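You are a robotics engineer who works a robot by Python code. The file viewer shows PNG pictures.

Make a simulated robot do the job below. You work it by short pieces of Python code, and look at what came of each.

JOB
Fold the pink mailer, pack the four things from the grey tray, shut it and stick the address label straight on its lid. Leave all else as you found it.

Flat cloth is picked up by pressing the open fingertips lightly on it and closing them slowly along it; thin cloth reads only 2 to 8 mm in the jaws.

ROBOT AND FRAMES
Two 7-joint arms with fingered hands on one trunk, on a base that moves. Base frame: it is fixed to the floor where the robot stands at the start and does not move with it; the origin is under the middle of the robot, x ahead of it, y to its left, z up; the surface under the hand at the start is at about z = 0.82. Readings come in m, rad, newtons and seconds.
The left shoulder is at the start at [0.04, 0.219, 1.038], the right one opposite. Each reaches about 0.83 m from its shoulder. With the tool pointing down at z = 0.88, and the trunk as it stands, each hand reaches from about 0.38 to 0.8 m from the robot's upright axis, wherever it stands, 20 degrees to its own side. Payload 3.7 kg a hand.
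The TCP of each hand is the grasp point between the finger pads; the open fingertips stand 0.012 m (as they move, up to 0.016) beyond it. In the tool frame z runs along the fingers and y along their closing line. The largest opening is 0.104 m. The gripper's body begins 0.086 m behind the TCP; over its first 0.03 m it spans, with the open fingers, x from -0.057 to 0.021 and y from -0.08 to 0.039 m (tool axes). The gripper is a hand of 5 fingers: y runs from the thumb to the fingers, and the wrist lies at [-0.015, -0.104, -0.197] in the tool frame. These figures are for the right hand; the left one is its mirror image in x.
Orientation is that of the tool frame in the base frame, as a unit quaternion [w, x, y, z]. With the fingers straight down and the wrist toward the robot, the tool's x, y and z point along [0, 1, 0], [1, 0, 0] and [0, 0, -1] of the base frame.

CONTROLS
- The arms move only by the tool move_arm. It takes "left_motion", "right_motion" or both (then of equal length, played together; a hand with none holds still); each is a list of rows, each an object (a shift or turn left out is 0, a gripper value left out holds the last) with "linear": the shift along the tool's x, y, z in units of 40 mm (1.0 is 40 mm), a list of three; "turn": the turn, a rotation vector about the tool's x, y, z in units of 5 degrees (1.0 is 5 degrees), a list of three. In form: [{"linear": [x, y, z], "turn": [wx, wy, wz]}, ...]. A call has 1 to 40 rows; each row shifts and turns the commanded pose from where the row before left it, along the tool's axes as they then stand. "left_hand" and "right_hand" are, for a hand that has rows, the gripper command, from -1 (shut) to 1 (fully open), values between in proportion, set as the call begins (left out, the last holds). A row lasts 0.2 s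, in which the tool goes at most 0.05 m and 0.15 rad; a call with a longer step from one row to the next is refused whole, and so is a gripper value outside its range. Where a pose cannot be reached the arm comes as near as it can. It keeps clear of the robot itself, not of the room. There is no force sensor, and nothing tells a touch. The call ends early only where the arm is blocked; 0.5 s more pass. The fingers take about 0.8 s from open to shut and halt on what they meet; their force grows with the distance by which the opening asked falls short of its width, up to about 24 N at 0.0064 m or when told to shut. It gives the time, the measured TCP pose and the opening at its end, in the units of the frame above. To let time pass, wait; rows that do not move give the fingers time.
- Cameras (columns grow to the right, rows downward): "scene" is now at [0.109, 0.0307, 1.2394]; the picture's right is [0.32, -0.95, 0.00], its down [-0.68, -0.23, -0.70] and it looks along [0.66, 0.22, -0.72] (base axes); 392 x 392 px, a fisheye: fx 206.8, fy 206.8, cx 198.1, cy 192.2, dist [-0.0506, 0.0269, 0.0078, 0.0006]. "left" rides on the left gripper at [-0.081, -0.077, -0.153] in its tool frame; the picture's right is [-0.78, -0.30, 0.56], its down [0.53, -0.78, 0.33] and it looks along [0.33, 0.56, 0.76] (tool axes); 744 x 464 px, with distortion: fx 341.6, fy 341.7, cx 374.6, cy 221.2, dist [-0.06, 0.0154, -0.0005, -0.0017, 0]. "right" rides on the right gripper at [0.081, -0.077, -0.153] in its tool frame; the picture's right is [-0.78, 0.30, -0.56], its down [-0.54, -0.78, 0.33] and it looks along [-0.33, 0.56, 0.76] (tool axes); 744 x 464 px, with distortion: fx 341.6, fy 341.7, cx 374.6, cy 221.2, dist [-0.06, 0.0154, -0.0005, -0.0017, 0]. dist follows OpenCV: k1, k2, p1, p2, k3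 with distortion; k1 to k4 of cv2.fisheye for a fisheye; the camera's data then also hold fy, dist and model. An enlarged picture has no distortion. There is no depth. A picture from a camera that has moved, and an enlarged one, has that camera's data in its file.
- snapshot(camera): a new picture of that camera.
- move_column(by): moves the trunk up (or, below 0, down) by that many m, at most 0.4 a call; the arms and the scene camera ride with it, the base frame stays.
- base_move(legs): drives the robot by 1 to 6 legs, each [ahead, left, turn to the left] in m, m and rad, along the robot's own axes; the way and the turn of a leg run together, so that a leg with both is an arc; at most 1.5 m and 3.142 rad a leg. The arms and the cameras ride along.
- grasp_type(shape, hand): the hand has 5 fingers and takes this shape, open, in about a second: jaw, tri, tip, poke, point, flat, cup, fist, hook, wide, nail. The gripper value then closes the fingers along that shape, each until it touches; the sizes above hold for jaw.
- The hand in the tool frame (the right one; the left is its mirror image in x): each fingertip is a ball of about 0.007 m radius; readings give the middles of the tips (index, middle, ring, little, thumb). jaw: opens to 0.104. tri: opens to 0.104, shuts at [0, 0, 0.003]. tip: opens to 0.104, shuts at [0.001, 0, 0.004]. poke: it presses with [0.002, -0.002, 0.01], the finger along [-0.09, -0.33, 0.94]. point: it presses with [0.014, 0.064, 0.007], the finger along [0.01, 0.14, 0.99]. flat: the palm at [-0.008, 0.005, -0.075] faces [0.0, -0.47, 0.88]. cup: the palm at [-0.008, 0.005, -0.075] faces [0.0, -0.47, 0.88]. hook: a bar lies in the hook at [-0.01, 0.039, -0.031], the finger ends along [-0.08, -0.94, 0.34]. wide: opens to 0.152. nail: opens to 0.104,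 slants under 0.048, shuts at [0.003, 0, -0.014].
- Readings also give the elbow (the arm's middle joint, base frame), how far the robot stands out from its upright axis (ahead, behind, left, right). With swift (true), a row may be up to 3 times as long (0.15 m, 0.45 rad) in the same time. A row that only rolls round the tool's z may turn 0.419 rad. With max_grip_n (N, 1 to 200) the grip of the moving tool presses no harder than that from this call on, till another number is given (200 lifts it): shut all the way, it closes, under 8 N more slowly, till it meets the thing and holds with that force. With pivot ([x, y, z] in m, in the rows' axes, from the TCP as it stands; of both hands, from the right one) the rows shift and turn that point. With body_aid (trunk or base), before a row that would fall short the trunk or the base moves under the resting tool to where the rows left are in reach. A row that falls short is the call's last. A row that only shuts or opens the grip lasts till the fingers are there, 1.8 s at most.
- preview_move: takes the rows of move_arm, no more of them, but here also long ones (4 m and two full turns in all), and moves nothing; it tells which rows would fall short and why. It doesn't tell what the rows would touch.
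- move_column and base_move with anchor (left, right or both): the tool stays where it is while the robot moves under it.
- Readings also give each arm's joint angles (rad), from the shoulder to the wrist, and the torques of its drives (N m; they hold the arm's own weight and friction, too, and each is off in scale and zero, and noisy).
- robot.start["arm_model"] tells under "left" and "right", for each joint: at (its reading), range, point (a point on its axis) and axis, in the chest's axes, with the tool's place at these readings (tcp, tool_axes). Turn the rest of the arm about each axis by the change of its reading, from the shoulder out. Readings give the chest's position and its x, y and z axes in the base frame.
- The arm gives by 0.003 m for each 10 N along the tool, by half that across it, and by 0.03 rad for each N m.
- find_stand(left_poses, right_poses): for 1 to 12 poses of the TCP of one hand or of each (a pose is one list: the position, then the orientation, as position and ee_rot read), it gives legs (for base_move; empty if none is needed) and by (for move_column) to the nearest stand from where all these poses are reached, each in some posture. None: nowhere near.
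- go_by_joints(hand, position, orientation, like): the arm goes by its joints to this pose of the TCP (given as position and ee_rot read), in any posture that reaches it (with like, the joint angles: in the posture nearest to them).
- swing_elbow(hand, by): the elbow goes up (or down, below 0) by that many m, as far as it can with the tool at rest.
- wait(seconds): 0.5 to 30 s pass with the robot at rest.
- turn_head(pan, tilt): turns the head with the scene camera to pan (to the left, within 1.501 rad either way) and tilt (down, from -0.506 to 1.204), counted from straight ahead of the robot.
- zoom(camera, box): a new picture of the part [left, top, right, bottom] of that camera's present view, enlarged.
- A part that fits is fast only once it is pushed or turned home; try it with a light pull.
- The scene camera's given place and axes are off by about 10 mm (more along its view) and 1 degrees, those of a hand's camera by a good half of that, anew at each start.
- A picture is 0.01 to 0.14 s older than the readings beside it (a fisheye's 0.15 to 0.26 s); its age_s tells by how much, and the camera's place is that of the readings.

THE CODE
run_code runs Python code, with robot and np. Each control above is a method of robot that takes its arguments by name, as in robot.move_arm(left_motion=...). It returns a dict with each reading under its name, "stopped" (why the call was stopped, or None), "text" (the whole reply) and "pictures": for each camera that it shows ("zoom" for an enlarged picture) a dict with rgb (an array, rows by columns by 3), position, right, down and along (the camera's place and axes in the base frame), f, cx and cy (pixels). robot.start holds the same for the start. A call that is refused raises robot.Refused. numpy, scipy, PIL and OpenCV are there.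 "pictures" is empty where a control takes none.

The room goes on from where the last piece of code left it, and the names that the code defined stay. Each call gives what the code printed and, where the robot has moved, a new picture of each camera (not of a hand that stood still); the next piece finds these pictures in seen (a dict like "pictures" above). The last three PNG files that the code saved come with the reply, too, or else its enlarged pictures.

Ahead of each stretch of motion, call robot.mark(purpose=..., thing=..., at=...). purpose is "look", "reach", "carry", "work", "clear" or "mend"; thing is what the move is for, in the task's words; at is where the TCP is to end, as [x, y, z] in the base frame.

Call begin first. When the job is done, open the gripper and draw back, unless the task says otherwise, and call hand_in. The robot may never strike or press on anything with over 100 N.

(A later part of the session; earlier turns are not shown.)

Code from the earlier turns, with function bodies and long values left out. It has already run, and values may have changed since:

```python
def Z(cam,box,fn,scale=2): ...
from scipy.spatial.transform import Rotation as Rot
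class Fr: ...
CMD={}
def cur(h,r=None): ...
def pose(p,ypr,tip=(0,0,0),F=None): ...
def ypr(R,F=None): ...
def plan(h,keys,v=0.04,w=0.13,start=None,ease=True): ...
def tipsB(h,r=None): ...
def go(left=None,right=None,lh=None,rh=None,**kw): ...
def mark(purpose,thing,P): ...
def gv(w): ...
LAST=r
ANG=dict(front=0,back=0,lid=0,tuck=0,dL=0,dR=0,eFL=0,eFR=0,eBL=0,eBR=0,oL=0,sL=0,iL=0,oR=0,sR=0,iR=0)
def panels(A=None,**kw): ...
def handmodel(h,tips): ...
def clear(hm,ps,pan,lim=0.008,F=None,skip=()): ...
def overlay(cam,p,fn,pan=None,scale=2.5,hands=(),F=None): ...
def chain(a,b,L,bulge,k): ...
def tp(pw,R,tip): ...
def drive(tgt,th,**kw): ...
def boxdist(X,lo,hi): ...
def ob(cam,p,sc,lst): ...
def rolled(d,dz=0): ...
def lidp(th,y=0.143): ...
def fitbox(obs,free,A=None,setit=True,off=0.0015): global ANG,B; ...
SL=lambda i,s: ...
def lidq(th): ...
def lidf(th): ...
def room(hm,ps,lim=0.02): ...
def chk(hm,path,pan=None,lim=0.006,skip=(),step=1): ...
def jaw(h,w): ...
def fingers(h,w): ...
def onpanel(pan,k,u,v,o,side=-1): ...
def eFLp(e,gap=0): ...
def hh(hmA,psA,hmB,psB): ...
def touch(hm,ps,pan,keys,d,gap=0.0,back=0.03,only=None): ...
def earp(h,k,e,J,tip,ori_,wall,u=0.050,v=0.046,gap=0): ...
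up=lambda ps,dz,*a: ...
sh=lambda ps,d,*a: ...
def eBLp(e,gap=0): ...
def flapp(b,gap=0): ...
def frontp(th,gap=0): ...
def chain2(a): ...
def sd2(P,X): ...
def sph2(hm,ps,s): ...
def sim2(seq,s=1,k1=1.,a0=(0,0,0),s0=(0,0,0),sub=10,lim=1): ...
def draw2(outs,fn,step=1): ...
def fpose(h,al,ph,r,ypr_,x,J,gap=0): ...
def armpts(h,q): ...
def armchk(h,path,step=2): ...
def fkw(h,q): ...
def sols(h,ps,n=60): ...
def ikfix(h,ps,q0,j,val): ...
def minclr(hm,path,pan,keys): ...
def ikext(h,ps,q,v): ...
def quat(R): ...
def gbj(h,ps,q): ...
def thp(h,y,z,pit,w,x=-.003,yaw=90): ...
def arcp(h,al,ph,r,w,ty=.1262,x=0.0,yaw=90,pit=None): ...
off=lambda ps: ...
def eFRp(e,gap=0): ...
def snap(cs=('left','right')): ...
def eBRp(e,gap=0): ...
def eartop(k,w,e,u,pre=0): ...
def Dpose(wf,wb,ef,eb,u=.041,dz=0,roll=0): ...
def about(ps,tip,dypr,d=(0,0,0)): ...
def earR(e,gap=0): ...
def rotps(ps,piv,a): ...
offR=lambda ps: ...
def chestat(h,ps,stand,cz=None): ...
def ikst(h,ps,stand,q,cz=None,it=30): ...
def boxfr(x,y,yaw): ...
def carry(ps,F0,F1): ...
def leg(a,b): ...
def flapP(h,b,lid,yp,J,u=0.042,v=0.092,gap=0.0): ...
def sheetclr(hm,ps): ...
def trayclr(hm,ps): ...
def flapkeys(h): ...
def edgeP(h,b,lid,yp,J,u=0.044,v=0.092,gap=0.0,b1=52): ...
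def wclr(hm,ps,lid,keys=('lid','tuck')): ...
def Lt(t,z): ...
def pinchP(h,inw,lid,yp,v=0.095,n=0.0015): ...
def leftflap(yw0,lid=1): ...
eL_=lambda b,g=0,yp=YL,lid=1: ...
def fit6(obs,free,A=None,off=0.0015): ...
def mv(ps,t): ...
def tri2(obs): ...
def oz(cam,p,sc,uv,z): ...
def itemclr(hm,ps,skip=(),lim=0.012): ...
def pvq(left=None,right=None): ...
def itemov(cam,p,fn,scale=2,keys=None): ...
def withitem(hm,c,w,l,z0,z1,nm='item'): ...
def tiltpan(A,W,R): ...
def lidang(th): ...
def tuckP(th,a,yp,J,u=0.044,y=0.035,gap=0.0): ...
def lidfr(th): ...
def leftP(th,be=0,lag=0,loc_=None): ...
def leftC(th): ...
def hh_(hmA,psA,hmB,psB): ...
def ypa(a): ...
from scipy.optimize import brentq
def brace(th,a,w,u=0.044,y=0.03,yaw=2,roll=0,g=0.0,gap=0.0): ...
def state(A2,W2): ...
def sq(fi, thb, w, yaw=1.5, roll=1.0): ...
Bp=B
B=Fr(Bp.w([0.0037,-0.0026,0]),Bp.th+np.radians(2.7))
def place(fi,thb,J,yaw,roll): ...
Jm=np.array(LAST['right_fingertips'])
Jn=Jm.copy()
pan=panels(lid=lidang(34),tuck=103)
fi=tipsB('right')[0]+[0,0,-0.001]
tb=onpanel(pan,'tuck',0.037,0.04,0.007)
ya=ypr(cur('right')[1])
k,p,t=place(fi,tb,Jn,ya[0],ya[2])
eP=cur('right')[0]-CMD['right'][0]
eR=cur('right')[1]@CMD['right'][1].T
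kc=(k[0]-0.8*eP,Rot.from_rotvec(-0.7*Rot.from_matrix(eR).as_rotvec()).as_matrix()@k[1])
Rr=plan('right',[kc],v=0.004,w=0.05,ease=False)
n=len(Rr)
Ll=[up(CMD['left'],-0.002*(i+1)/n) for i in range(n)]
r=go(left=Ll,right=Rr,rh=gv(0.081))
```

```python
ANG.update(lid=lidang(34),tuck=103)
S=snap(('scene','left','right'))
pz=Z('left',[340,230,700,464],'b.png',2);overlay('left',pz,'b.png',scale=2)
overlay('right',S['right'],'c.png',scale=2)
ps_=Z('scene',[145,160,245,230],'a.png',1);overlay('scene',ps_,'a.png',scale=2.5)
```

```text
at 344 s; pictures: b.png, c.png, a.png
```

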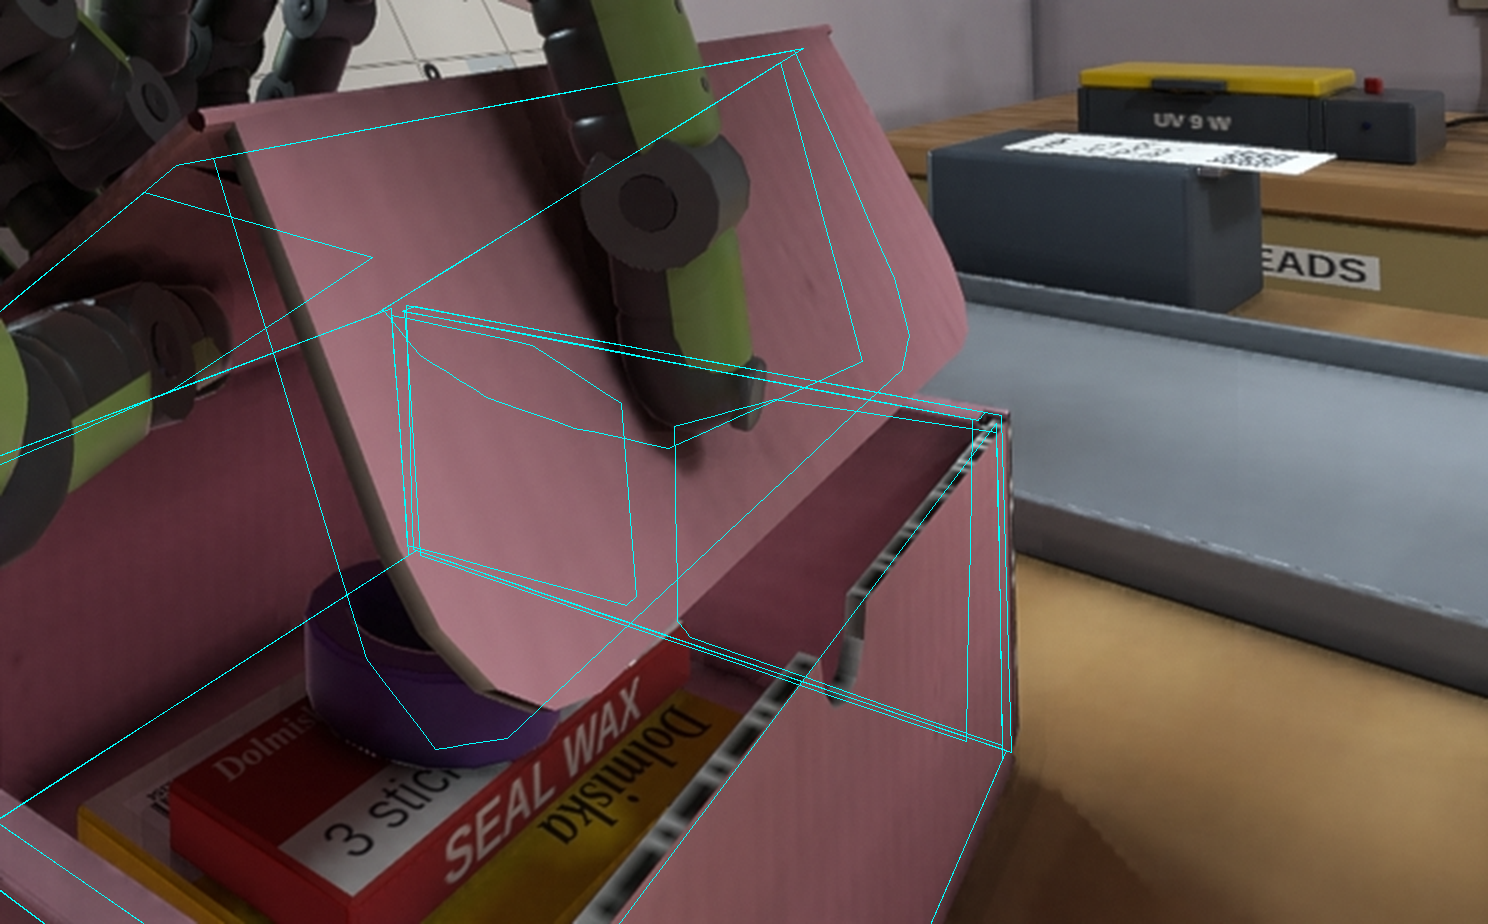

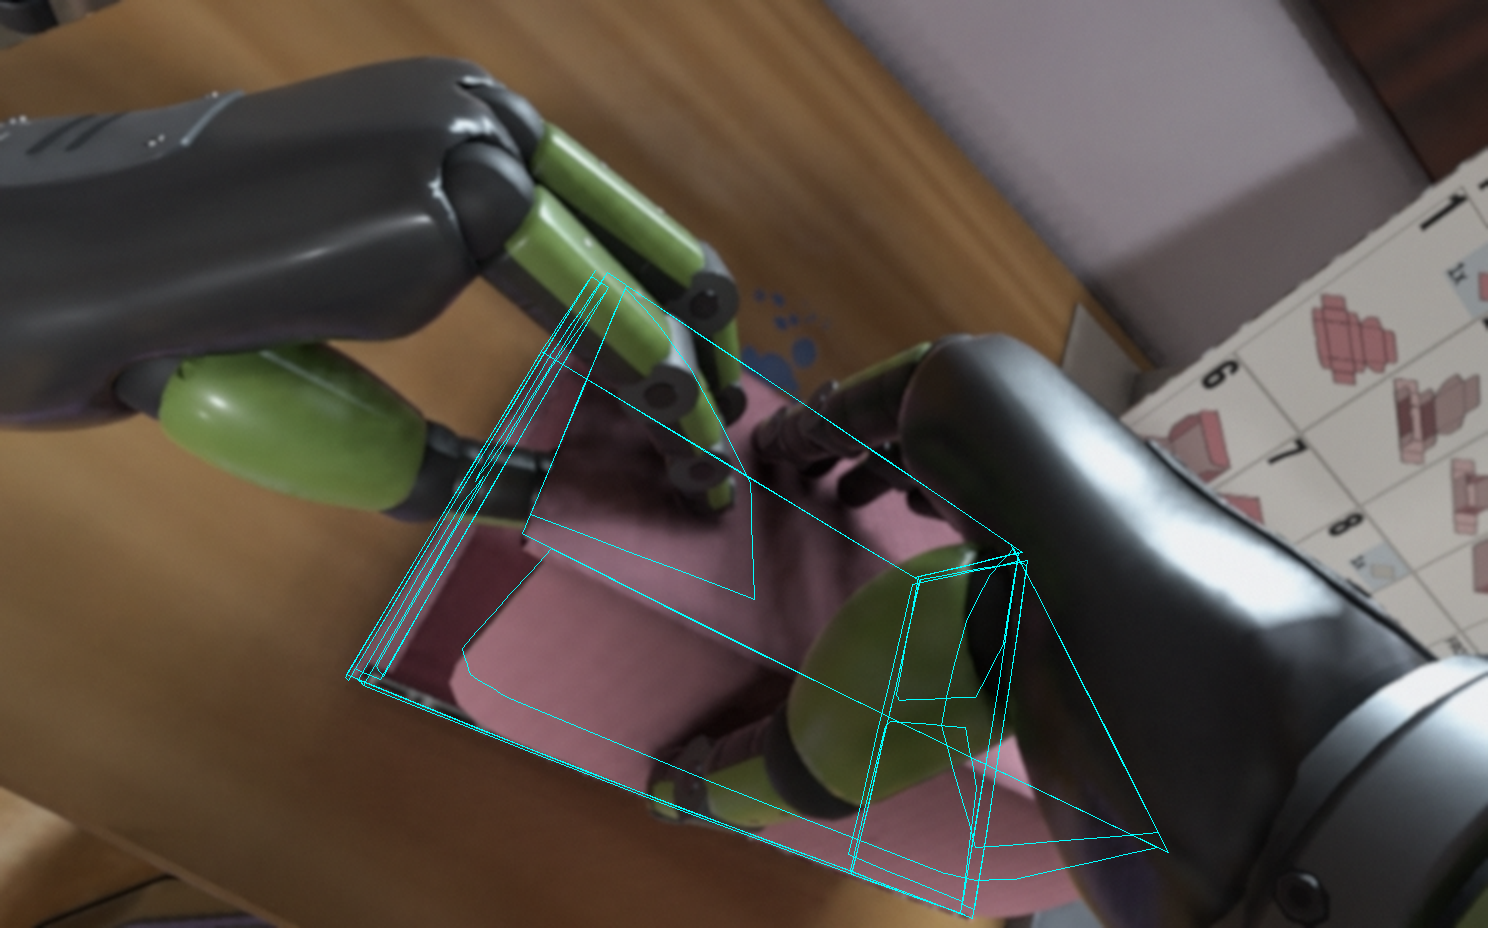

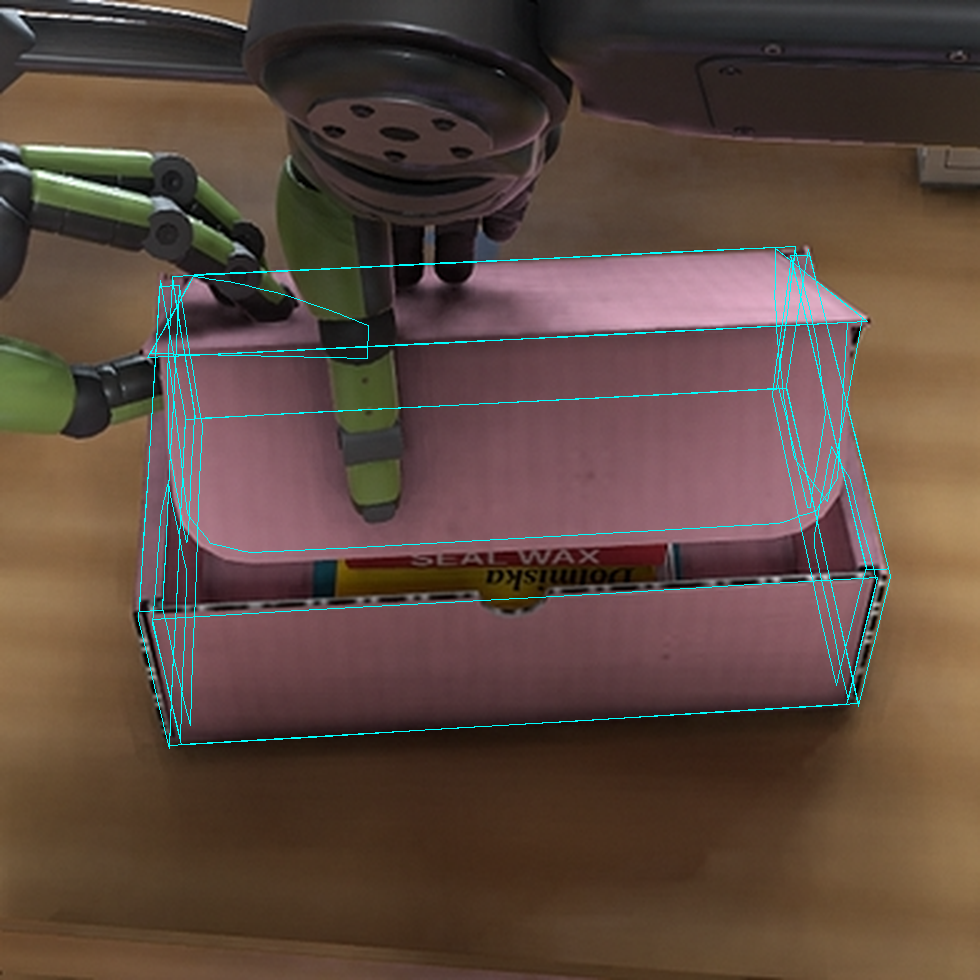

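```python
obs=ob('scene',ps_,2.5,[((143,353),'lid',(.143,.105,-.0015)),((871,319),'lid',(.143,-.105,-.0015)),((236,561),'tuck',(.067,.081,-.0015)),((790,532),'tuck',(.067,-.081,-.0015)),
 ((135,610),'oL',(.0725,-.075,-.0015)),((890,572),'oR',(.0725,-.075,-.0015)),((166,741),'oL',(0,-.075,-.0015)),((861,704),'oR',(0,-.075,-.0015)),((808,246),'oR',(.0725,.075,-.0015)),((160,272),'oL',(.0725,.075,-.0015))])
obs+=ob('left',pz,2,[((1016,757),'oR',(0,-.075,0)),((234,124),'tuck',(0,.099,-.0015)),((997,424),'front',(.072,-.113,0)),((965,350),'tuck',(.067,-.081,-.0015)),((197,120),'lid',(.143,.105,0)),((829,27),'lid',(.143,-.105,-.0015)),((497,690),'tuck',(.052,.099,-.0015))][:-1])
A_=dict(ANG);A_['tuck']=92;A_['lid']=lidang(35)
A2,W2,R2=fit6(obs,['x','y','th','rx','ry','z','lid','tuck'],A_)
state(A2,W2)
A3,W3,R3=fit6(obs,['x','y','th','lid','tuck'],A_)
state(A3,W3)
```

```text
{'x': 0.6, 'y': 0.5, 'th': -0.3, 'rx': 0.3, 'ry': -1.3, 'z': 3.5, 'lid': 58.7, 'tuck': 96.0} res [1.6 0.4 3.6 2.5 2.3 2.6 1.6 0.  2.8 2.1 1.5 0.5 1.8 0.5 1.3 3.4]
FL [-0.0728  0.1179  0.825 ]
FR [-0.074  -0.1161  0.8236]
BL [0.0751 0.1172 0.8284]
BR [ 0.074  -0.1168  0.827 ]
hinge [ 0.0767 -0.0003  0.8997]
lid front [-0.0433 -0.0001  0.9775]
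tuck tip [-0.0737  0.0004  0.9178]
theta rel 34.316484418618984 ZM 0.8225
left lid [[0.1055, 0.0706, 0.0034], [0.09, 0.0767, 0.0041], [0.0749, 0.0846, 0.004], [0.0626, 0.099, 0.017], [0.0987, 0.0765, -0.0128]]
right lid [[0.0542, 0.0472, 0.0015], [0.0523, 0.0308, 0.0034], [0.0561, 0.0137, 0.0038]]
right tuck [[0.045, 0.0427, 0.0079]]
{'x': 0.7, 'y': -0.5, 'th': -0.4, 'lid': 58.7, 'tuck': 93.9} res [2.5 1.5 4.  2.4 1.8 2.2 1.2 1.1 3.1 2.  0.8 3.5 0.2 0.4 5.4 7.1]
FL [-0.0724  0.1171  0.8225]
FR [-0.0742 -0.1169  0.8225]
BL [0.0756 0.1159 0.8225]
BR [ 0.0738 -0.1181  0.8225]
hinge [ 0.0784 -0.0011  0.8944]
lid front [-0.0397 -0.0002  0.975 ]
tuck tip [-0.0735  0.0001  0.9172]
theta rel 34.31104315761907 ZM 0.8225
left lid [[0.1104, 0.0708, 0.0045], [0.0949, 0.077, 0.0057], [0.0799, 0.085, 0.0059], [0.068, 0.0994, 0.0192], [0.1033, 0.0768, -0.0115]]
right lid [[0.0589, 0.0477, 0.0037], [0.057, 0.0313, 0.0057], [0.0607, 0.0142, 0.0059]]
right tuck [[0.0449, 0.0428, 0.0099]]
at 344 s; pictures: none, as the robot has not moved
```

```python
Jm=np.array(LAST['right_fingertips']);hmR=handmodel('right',Jm);hLn=handmodel('left',LAST['left_fingertips'])
eP=cur('right')[0]-CMD['right'][0];eR=cur('right')[1]@CMD['right'][1].T;ya=ypr(cur('right')[1])
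pan0=panels(lid=lidang(34.3),tuck=95);L=pan0['lid'];t_=tipsB('right')
f0=[(t_[0]-L[0])@L[1],-(t_[0]-L[0])@L[3]];T=pan0['tuck'];o0=-(t_[4]-T[0])@T[3];print(f0,o0,(t_[4]-T[0])@T[1])
def rightK(th,a,vf):
    pan=panels(lid=lidang(th),tuck=a);fi=onpanel(pan,'lid',vf,t_[0][1],f0[1]);D=np.linalg.norm((t_[0]-t_[4])[[0,2]])
    u=brentq(lambda u:np.linalg.norm((onpanel(pan,'tuck',u,0,o0)-fi)[[0,2]])-D,0.01,0.09)
    k,p,t=place(fi,onpanel(pan,'tuck',u,0,o0),Jm,ya[0],ya[2]);return k,u,pan
cmdR=lambda k:(k[0]-eP,eR.T@k[1])
Lc=cur('left');eL=Lc[0]-CMD['left'][0];eLR=Lc[1]@CMD['left'][1].T;tl=np.array(LAST['left_fingertips']);pm=(tl[0]+tl[4])/2;P0=B.l(Lc[0]+Lc[1]@pm)
pl=[(P0-L[0])@L[1],P0[1],-(P0-L[0])@L[3]];print(pl)
def leftK(th):
    R=leftC(th)[1]@leftC(34)[1].T@Lc[1];P=B.w(onpanel(panels(lid=lidang(th)),'lid',*pl));return P-R@pm,R
cmdL=lambda k:(k[0]-eL,eLR.T@k[1])
for th,a,vf in [(34.3,95,f0[0]),(33,100,0.056),(31,104,0.055),(28,104,0.055),(25.5,104,0.055),(24,104,0.055),(22,104,0.055)]:
    k,u,pan=rightK(th,a,vf);kl=leftK(th)
    print(th,a,'u %.3f'%u,'pitch %.1f'%ypr(k[1])[1],'tip',onpanel(pan,'tuck',.067,0,0).round(4),clear(hmR,k,{n:pan[n] for n in('tuck','front')},lim=0.008),'| L',clear(hLn,kl,{n:pan[n] for n in('oL','sL','iL','back','front','tuck')},lim=0.012),'|',hh_(hmR,k,hLn,kl))
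```

```text
[np.float64(0.05808486480815697), np.float64(0.004323836989728644)] 0.009809027425158887 0.044185729192289004
[np.float64(0.10582106518284519), np.float64(0.07341819986399138), np.float64(-0.0027537363986138872)]
34.3 95 u 0.044 pitch -4.5 tip [-0.0732  0.      0.9166] thumb/tuck:1 thumbM/tuck:7 | L  | indexP/middleM 18
33 100 u 0.048 pitch -0.3 tip [-0.0683  0.      0.9106] thumb/tuck:1 thumbM/tuck:6 | L  | indexP/middleM 18
31 104 u 0.055 pitch 5.7 tip [-0.0644  0.      0.904 ] thumb/tuck:1 thumbM/tuck:6 thumbP/tuck:8 | L  | indexP/middleM 17
28 104 u 0.055 pitch 8.7 tip [-0.0647  0.      0.8965] thumb/tuck:1 thumbM/tuck:6 thumbP/tuck:8 | L  | indexP/middleM 16
25.5 104 u 0.055 pitch 11.2 tip [-0.0647  0.      0.8903] thumb/tuck:1 thumb/front:2 thumbM/tuck:6 thumbP/tuck:8 | L  | indexP/middleM 16
24 104 u 0.055 pitch 12.7 tip [-0.0645  0.      0.8866] thumb/front:-2 thumb/tuck:1 thumbM/tuck:6 thumbP/tuck:8 | L  | indexP/middleM 16
22 104 u 0.055 pitch 14.7 tip [-0.0641  0.      0.8816] thumb/front:-6 thumb/tuck:1 thumbM/tuck:6 thumbP/tuck:8 | L  | indexP/middleM 16
at 344 s; pictures: none, as the robot has not moved
```

```python
seq=[(33.8,98,0.056),(33,101,0.053),(32,103,0.051),(30.5,104,0.050)]
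Rr=[cmdR(rightK(*s)[0]) for s in seq];Ll=[cmdL(leftK(s[0])) for s in seq]
print([round(rightK(*s)[1],3) for s in seq],pvq(left=Ll,right=Rr))
mark('work','pink mailer tuck flap',Rr[-1][0])
r=go(left=Ll,right=Rr)
print(tipsB('right').round(4));print(np.array(LAST['right_fingertips']));print(tipsB('left').round(4))
```

```text
[0.045, 0.042, 0.041, 0.04] every row is in reach
t 345.8 stopped None
  left [-0.0092  0.0761  0.9491] [-23.   53.9 -53.7] w 0.003 jaw err mm [-0.9  1.8  1.5] rot [-0.2 -0.2 -0. ] 
    q [0.473, 0.63, -0.679, 1.408, -0.346, 0.691, 1.658] tq [11.73, 3.59, 6.19, 8.05, 1.43, 1.79, 0.07]
  right [-0.0157  0.041   0.9327] [-0.7 -2.9  1.4] w 0.0906 jaw err mm [0.2 1.5 7. ] rot [ 0.3 -1.2  0.4] 
    q [1.51, 0.182, -1.689, 1.538, 0.923, -1.29, 1.435] tq [9.36, 0.33, 2.58, 0.08, 0.58, 0.03, 0.06]
[[ 0.0337  0.0463  0.9252]
 [ 0.0369  0.0295  0.9251]
 [ 0.0351  0.0122  0.928 ]
 [ 0.0358 -0.0037  0.9453]
 [-0.065   0.0415  0.9329]]
[[ 0.0057  0.0497  0.0051]
 [-0.011   0.0531  0.0046]
 [-0.0283  0.0513  0.0014]
 [-0.0437  0.0513 -0.0163]
 [-0.0002 -0.0492  0.0023]]
[[-0.0112  0.0701  0.9551]
 [ 0.002   0.0768  0.9487]
 [ 0.0156  0.0841  0.9404]
 [ 0.0331  0.0981  0.9458]
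 [-0.0139  0.0758  0.9386]]
at 346 s; pictures: scene, right, left
```

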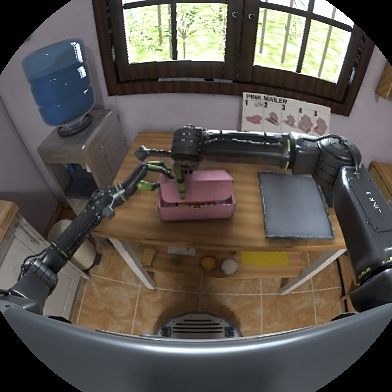

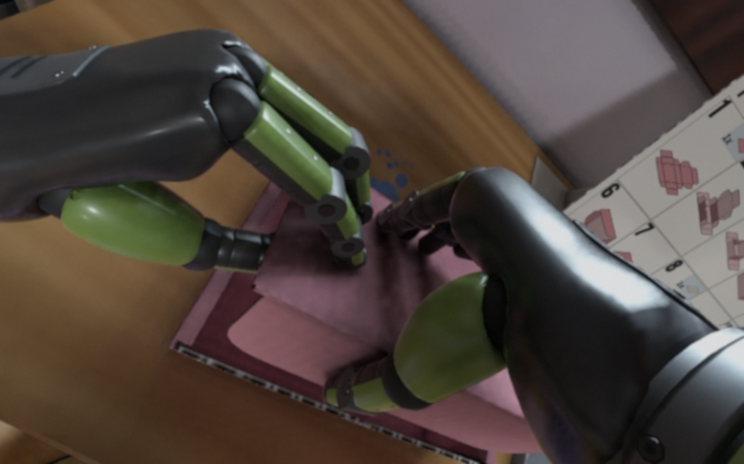

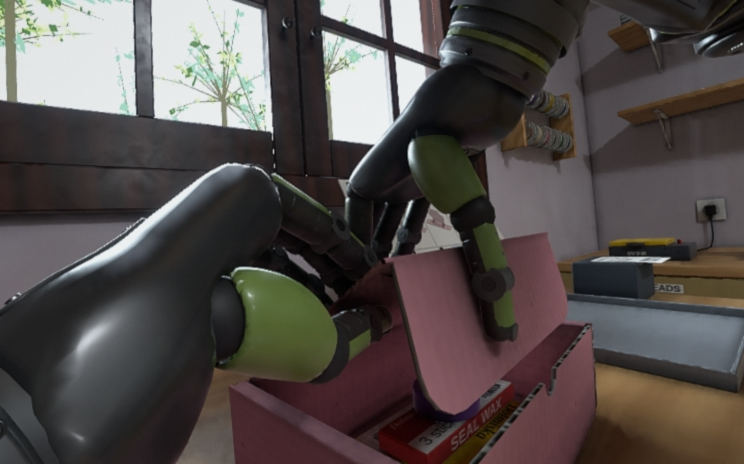

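```python
ANG.update(lid=lidang(30.5),tuck=104)
S=snap(('scene','left','right'))
pz=Z('left',[340,230,700,464],'b.png',2);overlay('left',pz,'b.png',scale=2)
overlay('right',S['right'],'c.png',scale=2)
ps_=Z('scene',[145,160,245,230],'a.png',1);overlay('scene',ps_,'a.png',scale=2.5)
```

```text
at 346 s; pictures: b.png, c.png, a.png
```

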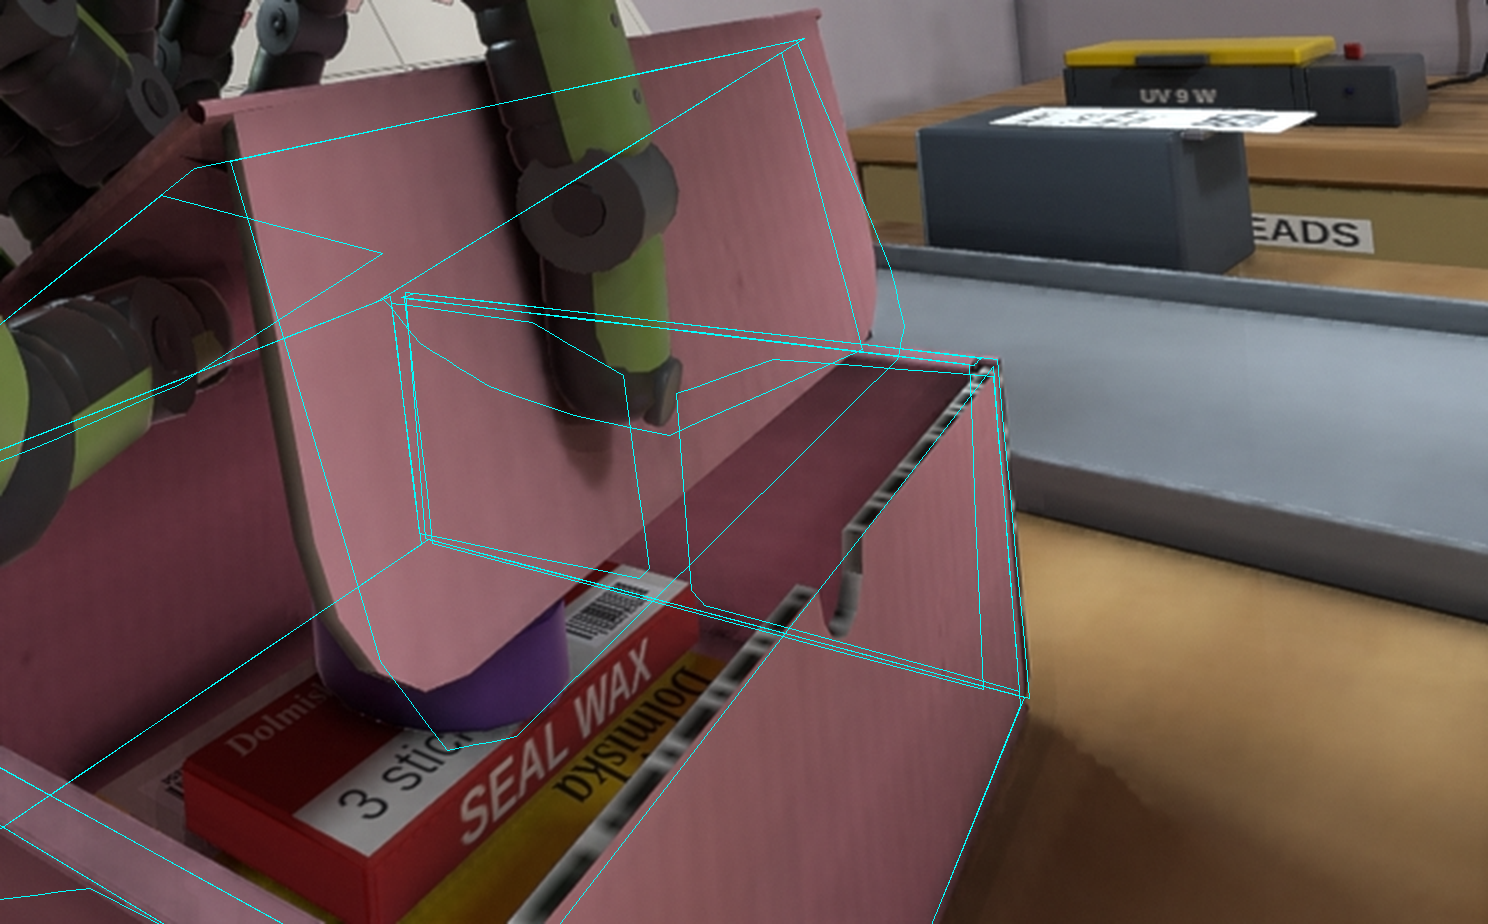

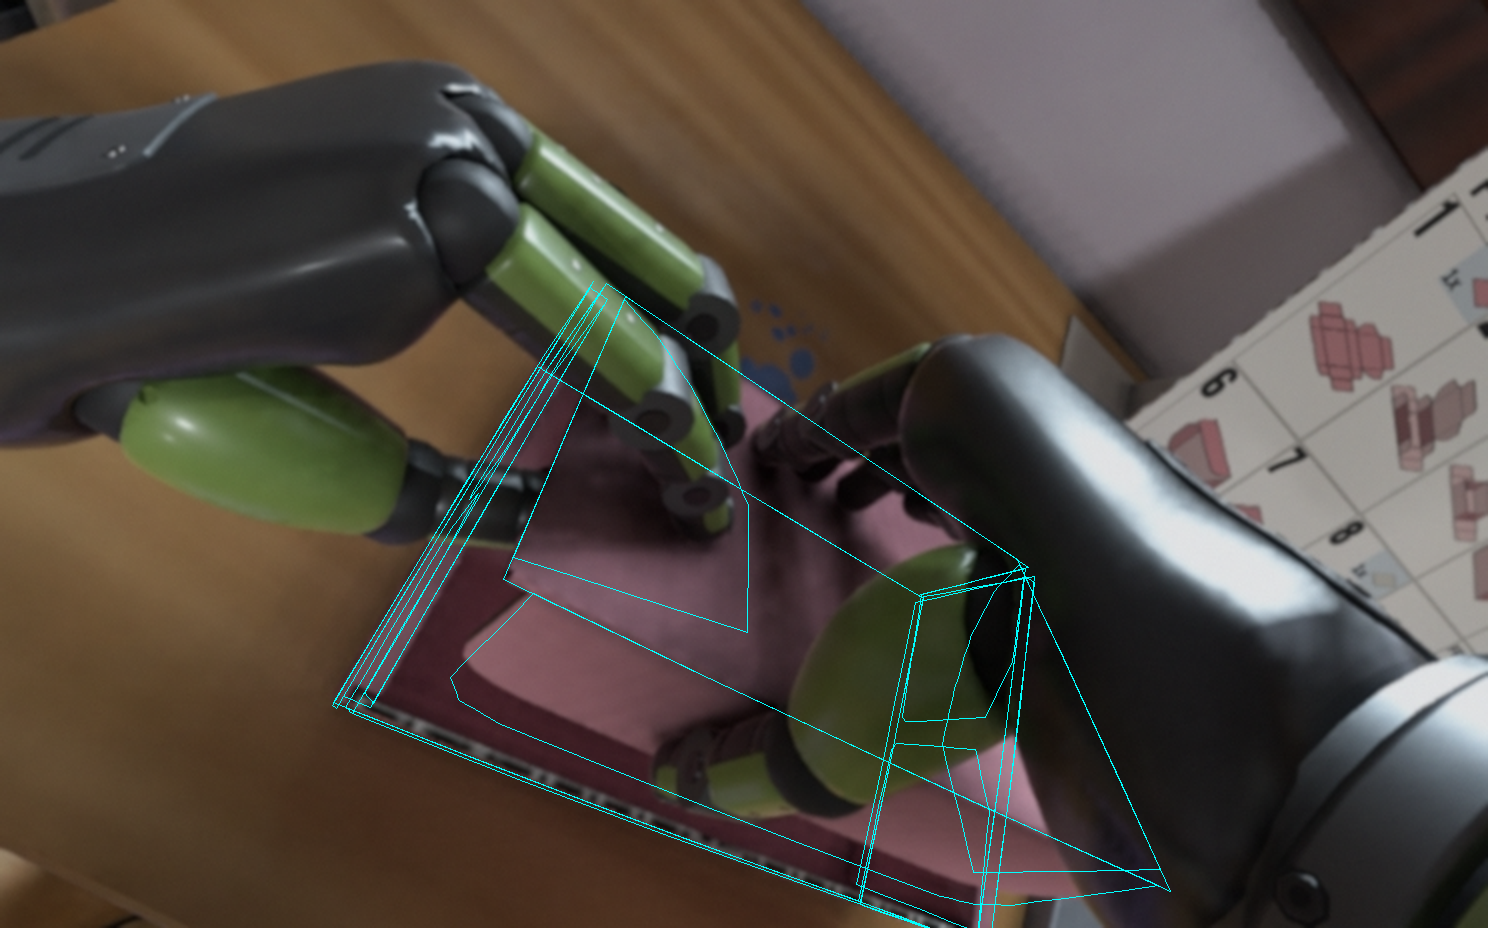

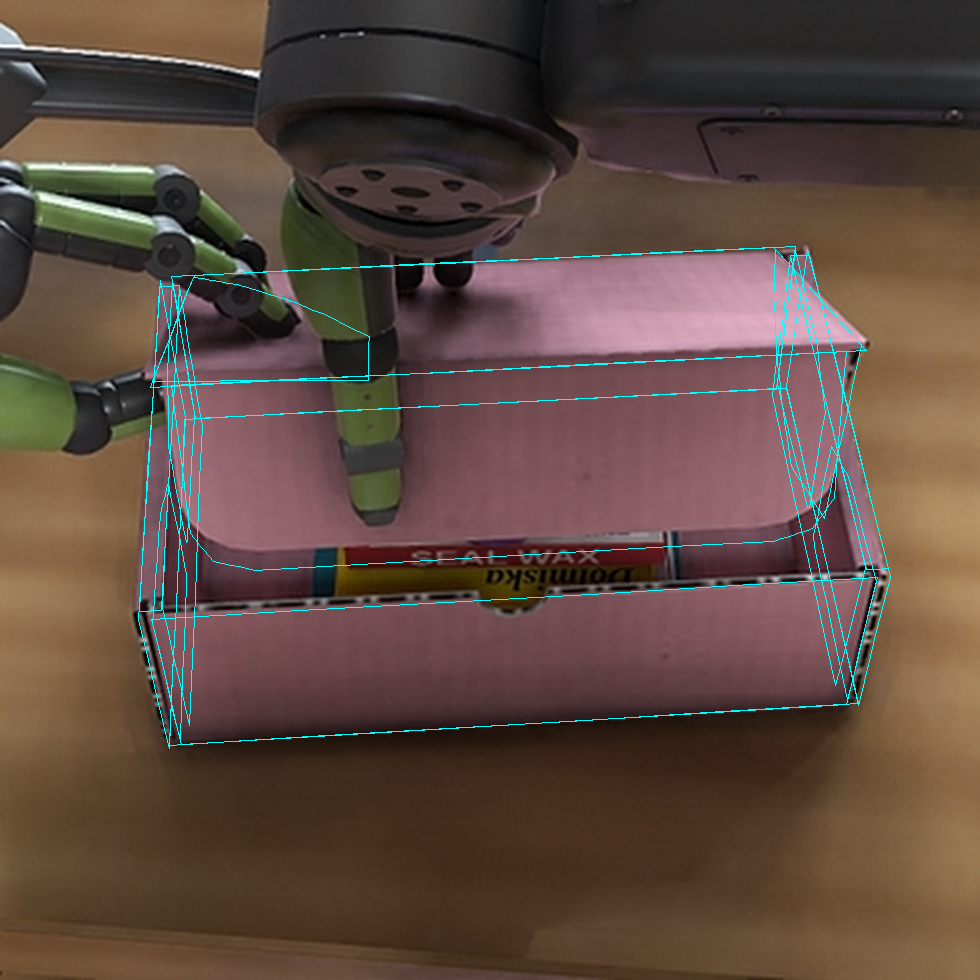

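```python
seq=[(29,103.5,0.050),(26.5,102,0.051),(24,101,0.052),(22.5,100,0.053),(22,100,0.053)]
Rr=[cmdR(rightK(*s)[0]) for s in seq];Ll=[cmdL(leftK(s[0])) for s in seq]
for s in seq:
    k,u,pan=rightK(*s);print(round(u,3),B.l(k[0]+k[1]@Jm[4]).round(4),clear(hmR,k,{n:pan[n] for n in('front',)},lim=0.01),'L',clear(hLn,leftK(s[0]),{n:pan[n] for n in('oL','sL','iL','back','front','tuck')},lim=0.02))
X=leftK(22)[0]+hLn[0]@leftK(22)[1].T;print('table',(X[:,2]-hLn[1]).min()-0.8205)
print(pvq(left=Ll,right=Rr))
```

```text
0.038 [-0.0669  0.0429  0.9297]  L thumbM/tuck:14 thumbP/tuck:17 thumb/tuck:19
0.038 [-0.0692  0.0429  0.9239]  L thumbM/tuck:15 thumbP/tuck:18 thumb/tuck:19
0.039 [-0.0712  0.0429  0.9166]  L thumbM/tuck:15 thumbP/tuck:18 thumbM/sL:19 thumbM/iL:19 thumb/tuck:20
0.04 [-0.0726  0.0429  0.912 ] thumb/front:9 L thumbM/tuck:15 thumbM/sL:17 thumbM/iL:17 thumbP/tuck:18 thumbM/oL:19 thumb/iL:20 thumb/sL:20
0.04 [-0.0728  0.0429  0.9107] thumb/front:8 L thumbM/tuck:15 thumbM/sL:16 thumbM/iL:16 thumbM/oL:18 thumbP/tuck:18 thumb/sL:19 thumb/iL:19
table 0.03929458899203819
every row is in reach
at 346 s; pictures: scene
```

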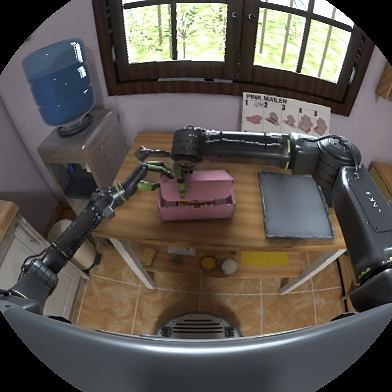

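```python
mark('work','pink mailer lid',Rr[-1][0])
r=go(left=Ll,right=Rr)
print(tipsB('right').round(4));print(np.array(LAST['right_fingertips']));print(tipsB('left').round(4))
```

```text
t 347.6 stopped None
  left [-0.017   0.077   0.9373] [-31.3  59.3 -44.5] w 0.003 jaw err mm [-1.8  2.8  3.5] rot [-0.3 -0.4 -0.1] 
    q [0.445, 0.606, -0.649, 1.381, -0.374, 0.766, 1.531] tq [12.46, 3.06, 5.15, 7.46, 1.28, 1.33, 0.11]
  right [-0.0215  0.0421  0.9181] [-0.6  5.9  1.3] w 0.0842 jaw err mm [1.6 2.5 5.6] rot [ 0.2 -1.1  0.4] 
    q [1.494, 0.202, -1.773, 1.674, 0.702, -1.299, 1.625] tq [9.1, -0.18, 3.11, 0.29, 1.25, 0.06, 0.12]
[[ 0.0294  0.0469  0.9191]
 [ 0.0333  0.0302  0.9209]
 [ 0.0262  0.0133  0.922 ]
 [ 0.0246 -0.0007  0.9371]
 [-0.0652  0.0429  0.9099]]
[[ 0.0053  0.0507  0.0044]
 [-0.0113  0.0549  0.0026]
 [-0.0282  0.0482  0.0004]
 [-0.0419  0.0483 -0.0151]
 [ 0.0003 -0.0443  0.0037]]
[[-0.0198  0.0707  0.9428]
 [-0.0058  0.0774  0.9383]
 [ 0.0088  0.0849  0.932 ]
 [ 0.0256  0.0985  0.94  ]
 [-0.0212  0.0775  0.9267]]
at 348 s; pictures: scene, right, left
```

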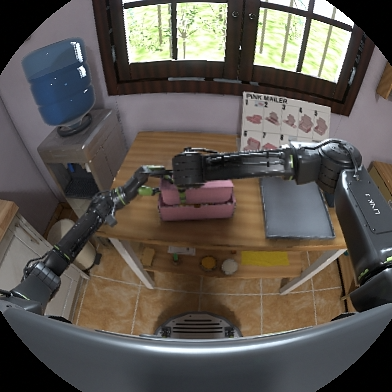

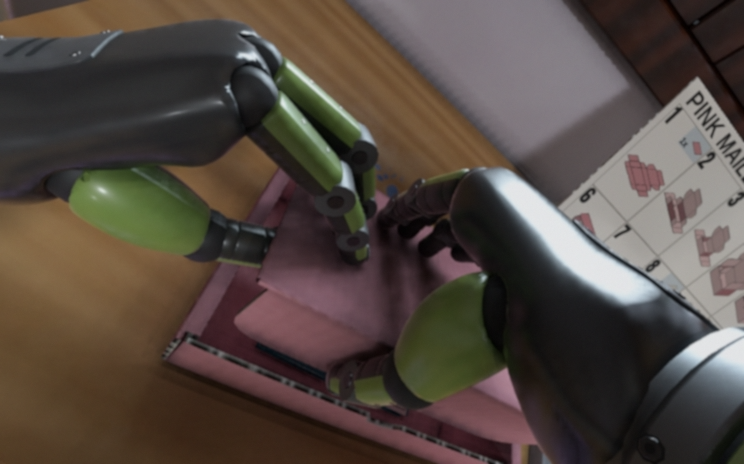

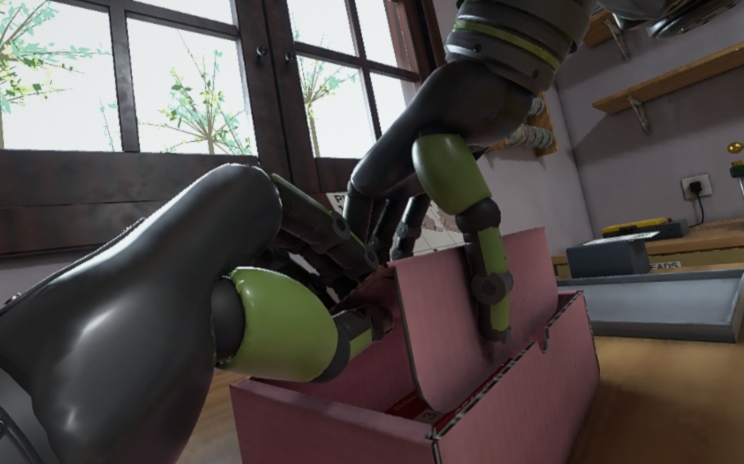

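```python
ANG.update(lid=lidang(23.5),tuck=106)
S=snap(('scene','left','right'))
pz=Z('left',[340,200,700,434],'b.png',2);overlay('left',pz,'b.png',scale=2)
overlay('right',S['right'],'c.png',scale=2)
ps_=Z('scene',[145,160,245,230],'a.png',1);overlay('scene',ps_,'a.png',scale=2.5)
```

```text
at 348 s; pictures: b.png, c.png, a.png
```

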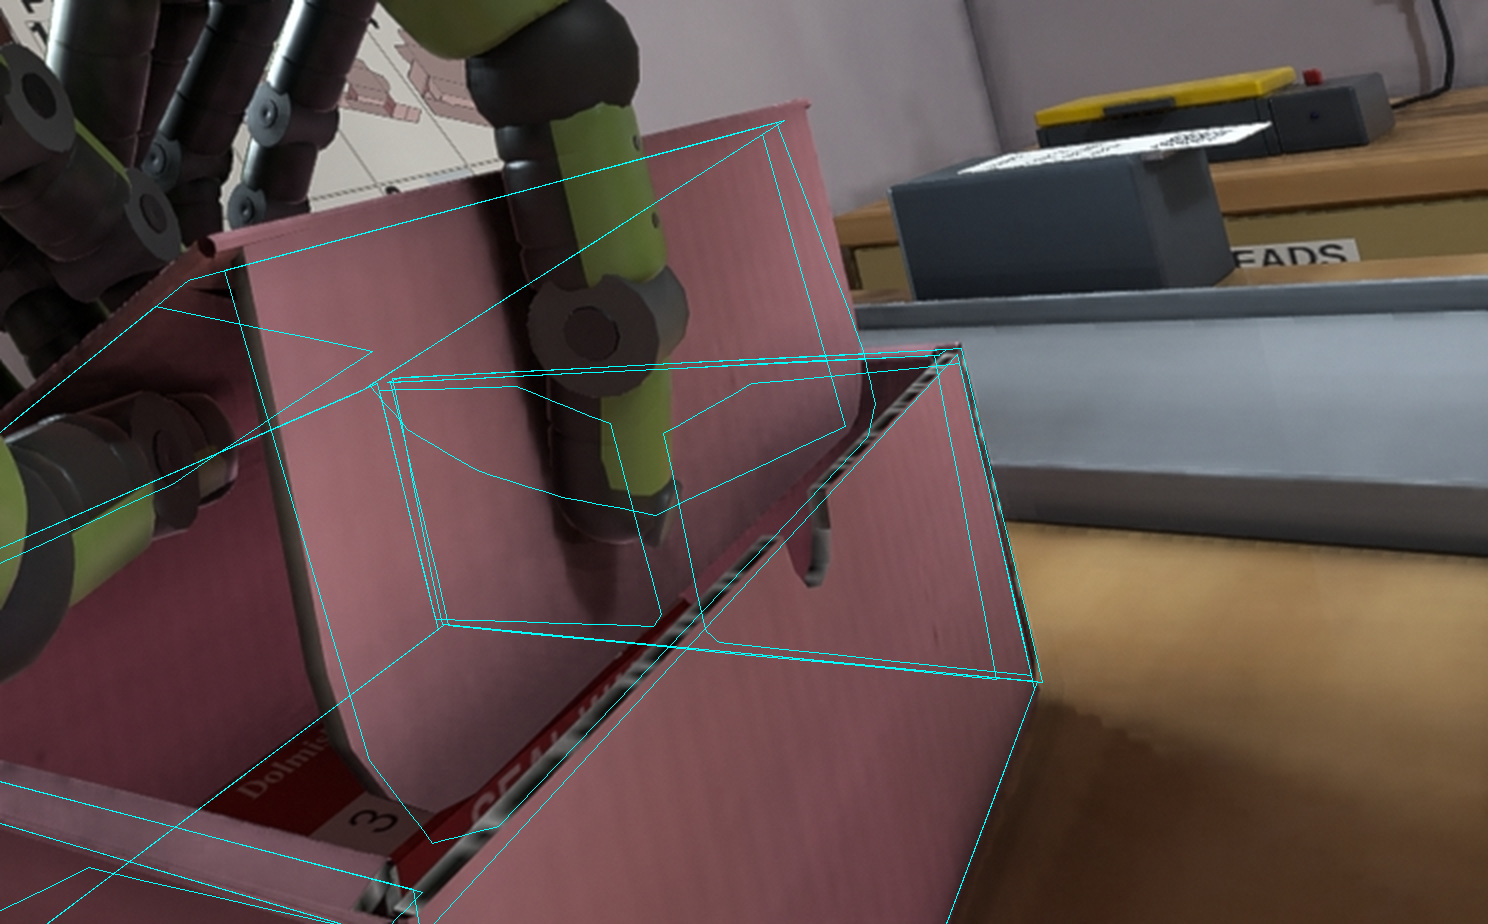

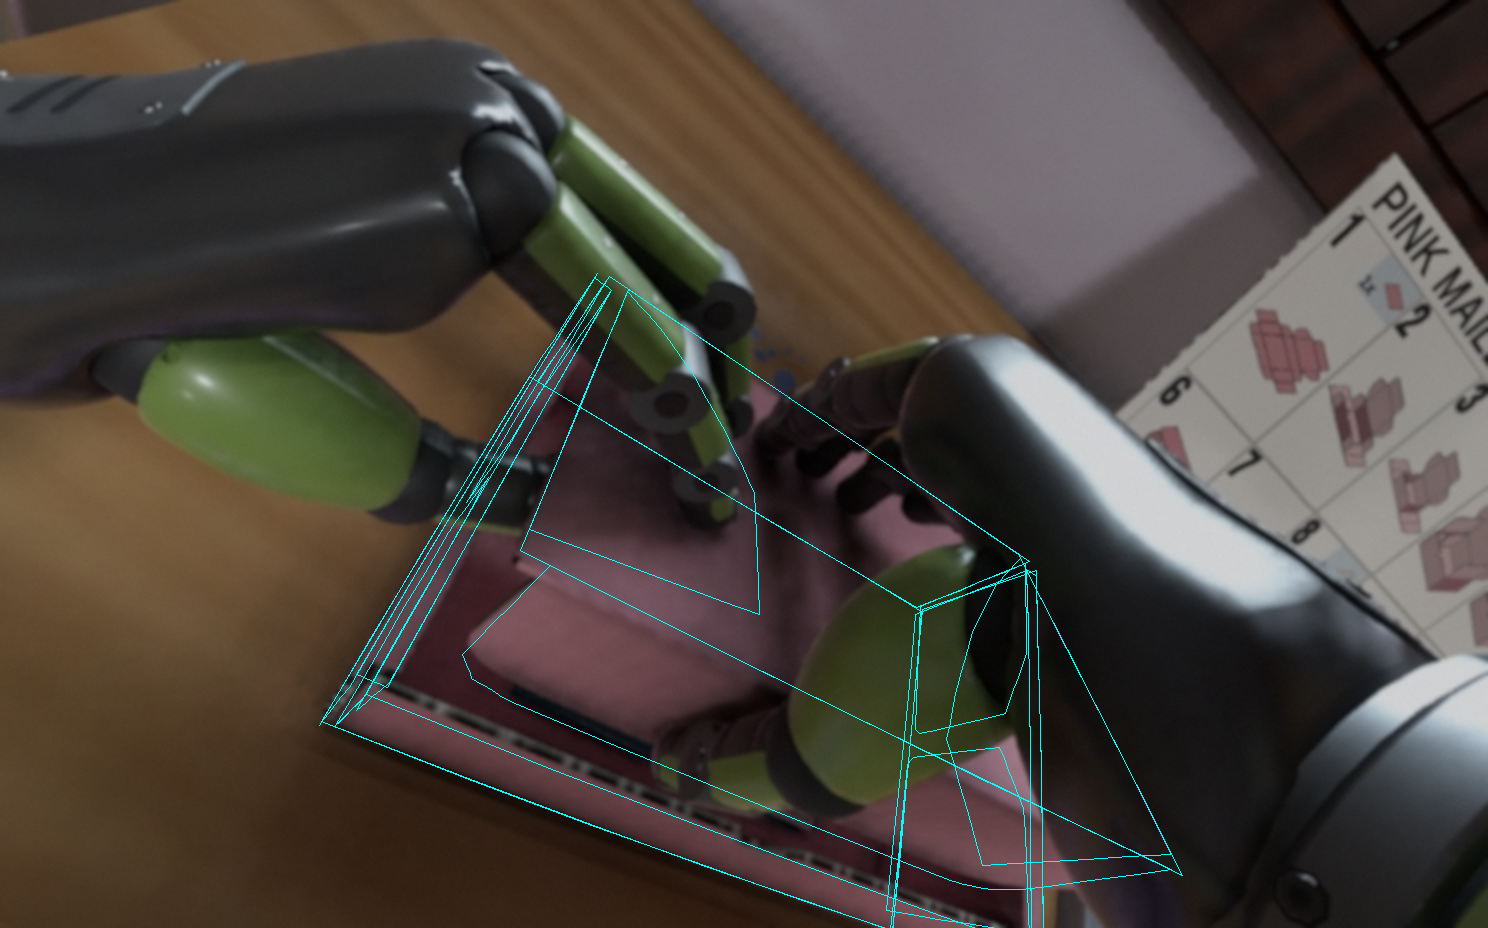

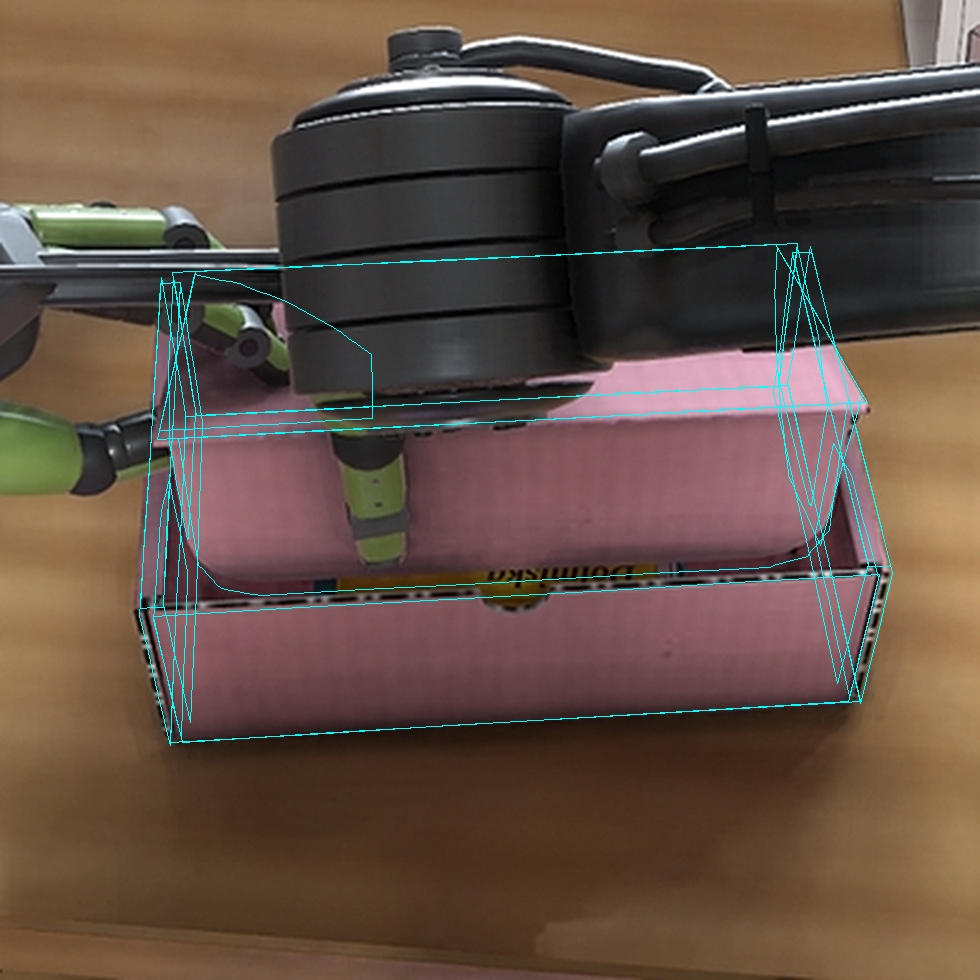

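```python
ANG.update(lid=lidang(24),tuck=110)
pan=panels();pz_={n:pan[n] for n in('oL','sL','iL','back','front','tuck','lid')}
hL3=handmodel('left',jaw('left',0.028));Lc=cur('left')
for dy,dz in [(0,0),(0.015,0),(0.03,0.001),(0.045,0.003),(0.07,0.008),(0.11,0.02)]:
    k=sh(Lc,(0,dy,dz));print(dy,clear(hL3,k,pz_,lim=0.014),B.l(k[0]+k[1]@jaw('left',0.028)[4]).round(3))
c=CMD['left']
pth=[c]+plan('left',[sh(c,(0,0.035,0.001),0.015),sh(c,(-0.005,0.11,0.02),0.035)],v=0.02)
print(len(pth),pvq(left=pth))
```

```text
0 thumbM/tuck:9 thumbM/sL:11 thumbM/iL:11 index/lid:11 thumb/tuck:11 middle/lid:11 thumbM/oL:13 [-0.026  0.08   0.917]
0.015 thumbM/sL:8 thumbM/oL:8 thumbM/iL:9 thumb/sL:11 thumb/oL:11 index/lid:11 thumb/iL:11 [-0.026  0.095  0.917]
0.03 index/lid:12 middle/lid:12 thumb/lid:13 thumbM/sL:13 thumbM/oL:13 thumb/sL:13 thumb/oL:13 [-0.026  0.11   0.918]
0.045  [-0.026  0.125  0.92 ]
0.07  [-0.026  0.15   0.925]
0.11  [-0.026  0.19   0.937]
7 every row is in reach
at 348 s; pictures: scene
```

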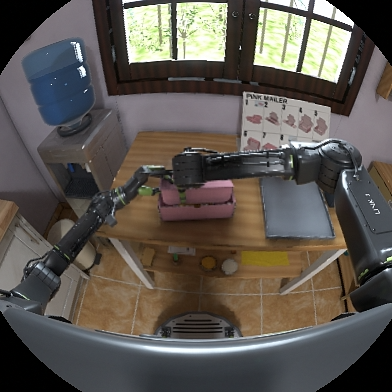

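```python
mark('clear','pink mailer lid',pth[-1][0])
r=go(left=pth,lh=gv(0.028))
print(tipsB('right').round(4),B.l(cur('right')[0]),LAST['right_grip_width'])
```

```text
t 350.3 stopped None
  left [-0.0231  0.1867  0.9558] [-31.4  59.  -44.6] w 0.0295 jaw err mm [-2.9  2.6  2. ] rot [-0.1 -0.  -0.2] 
    q [0.403, 0.81, -0.559, 1.344, -0.272, 0.962, 1.58] tq [9.73, 7.94, 5.56, 3.76, 0.82, 0.37, -0.17]
[[ 0.028   0.0477  0.9204]
 [ 0.0297  0.0308  0.921 ]
 [ 0.0226  0.0141  0.9232]
 [ 0.0206 -0.0016  0.9374]
 [-0.068   0.0418  0.9107]] [-0.0233  0.0414  0.9188] 0.0806
at 350 s; pictures: scene, right, left
```

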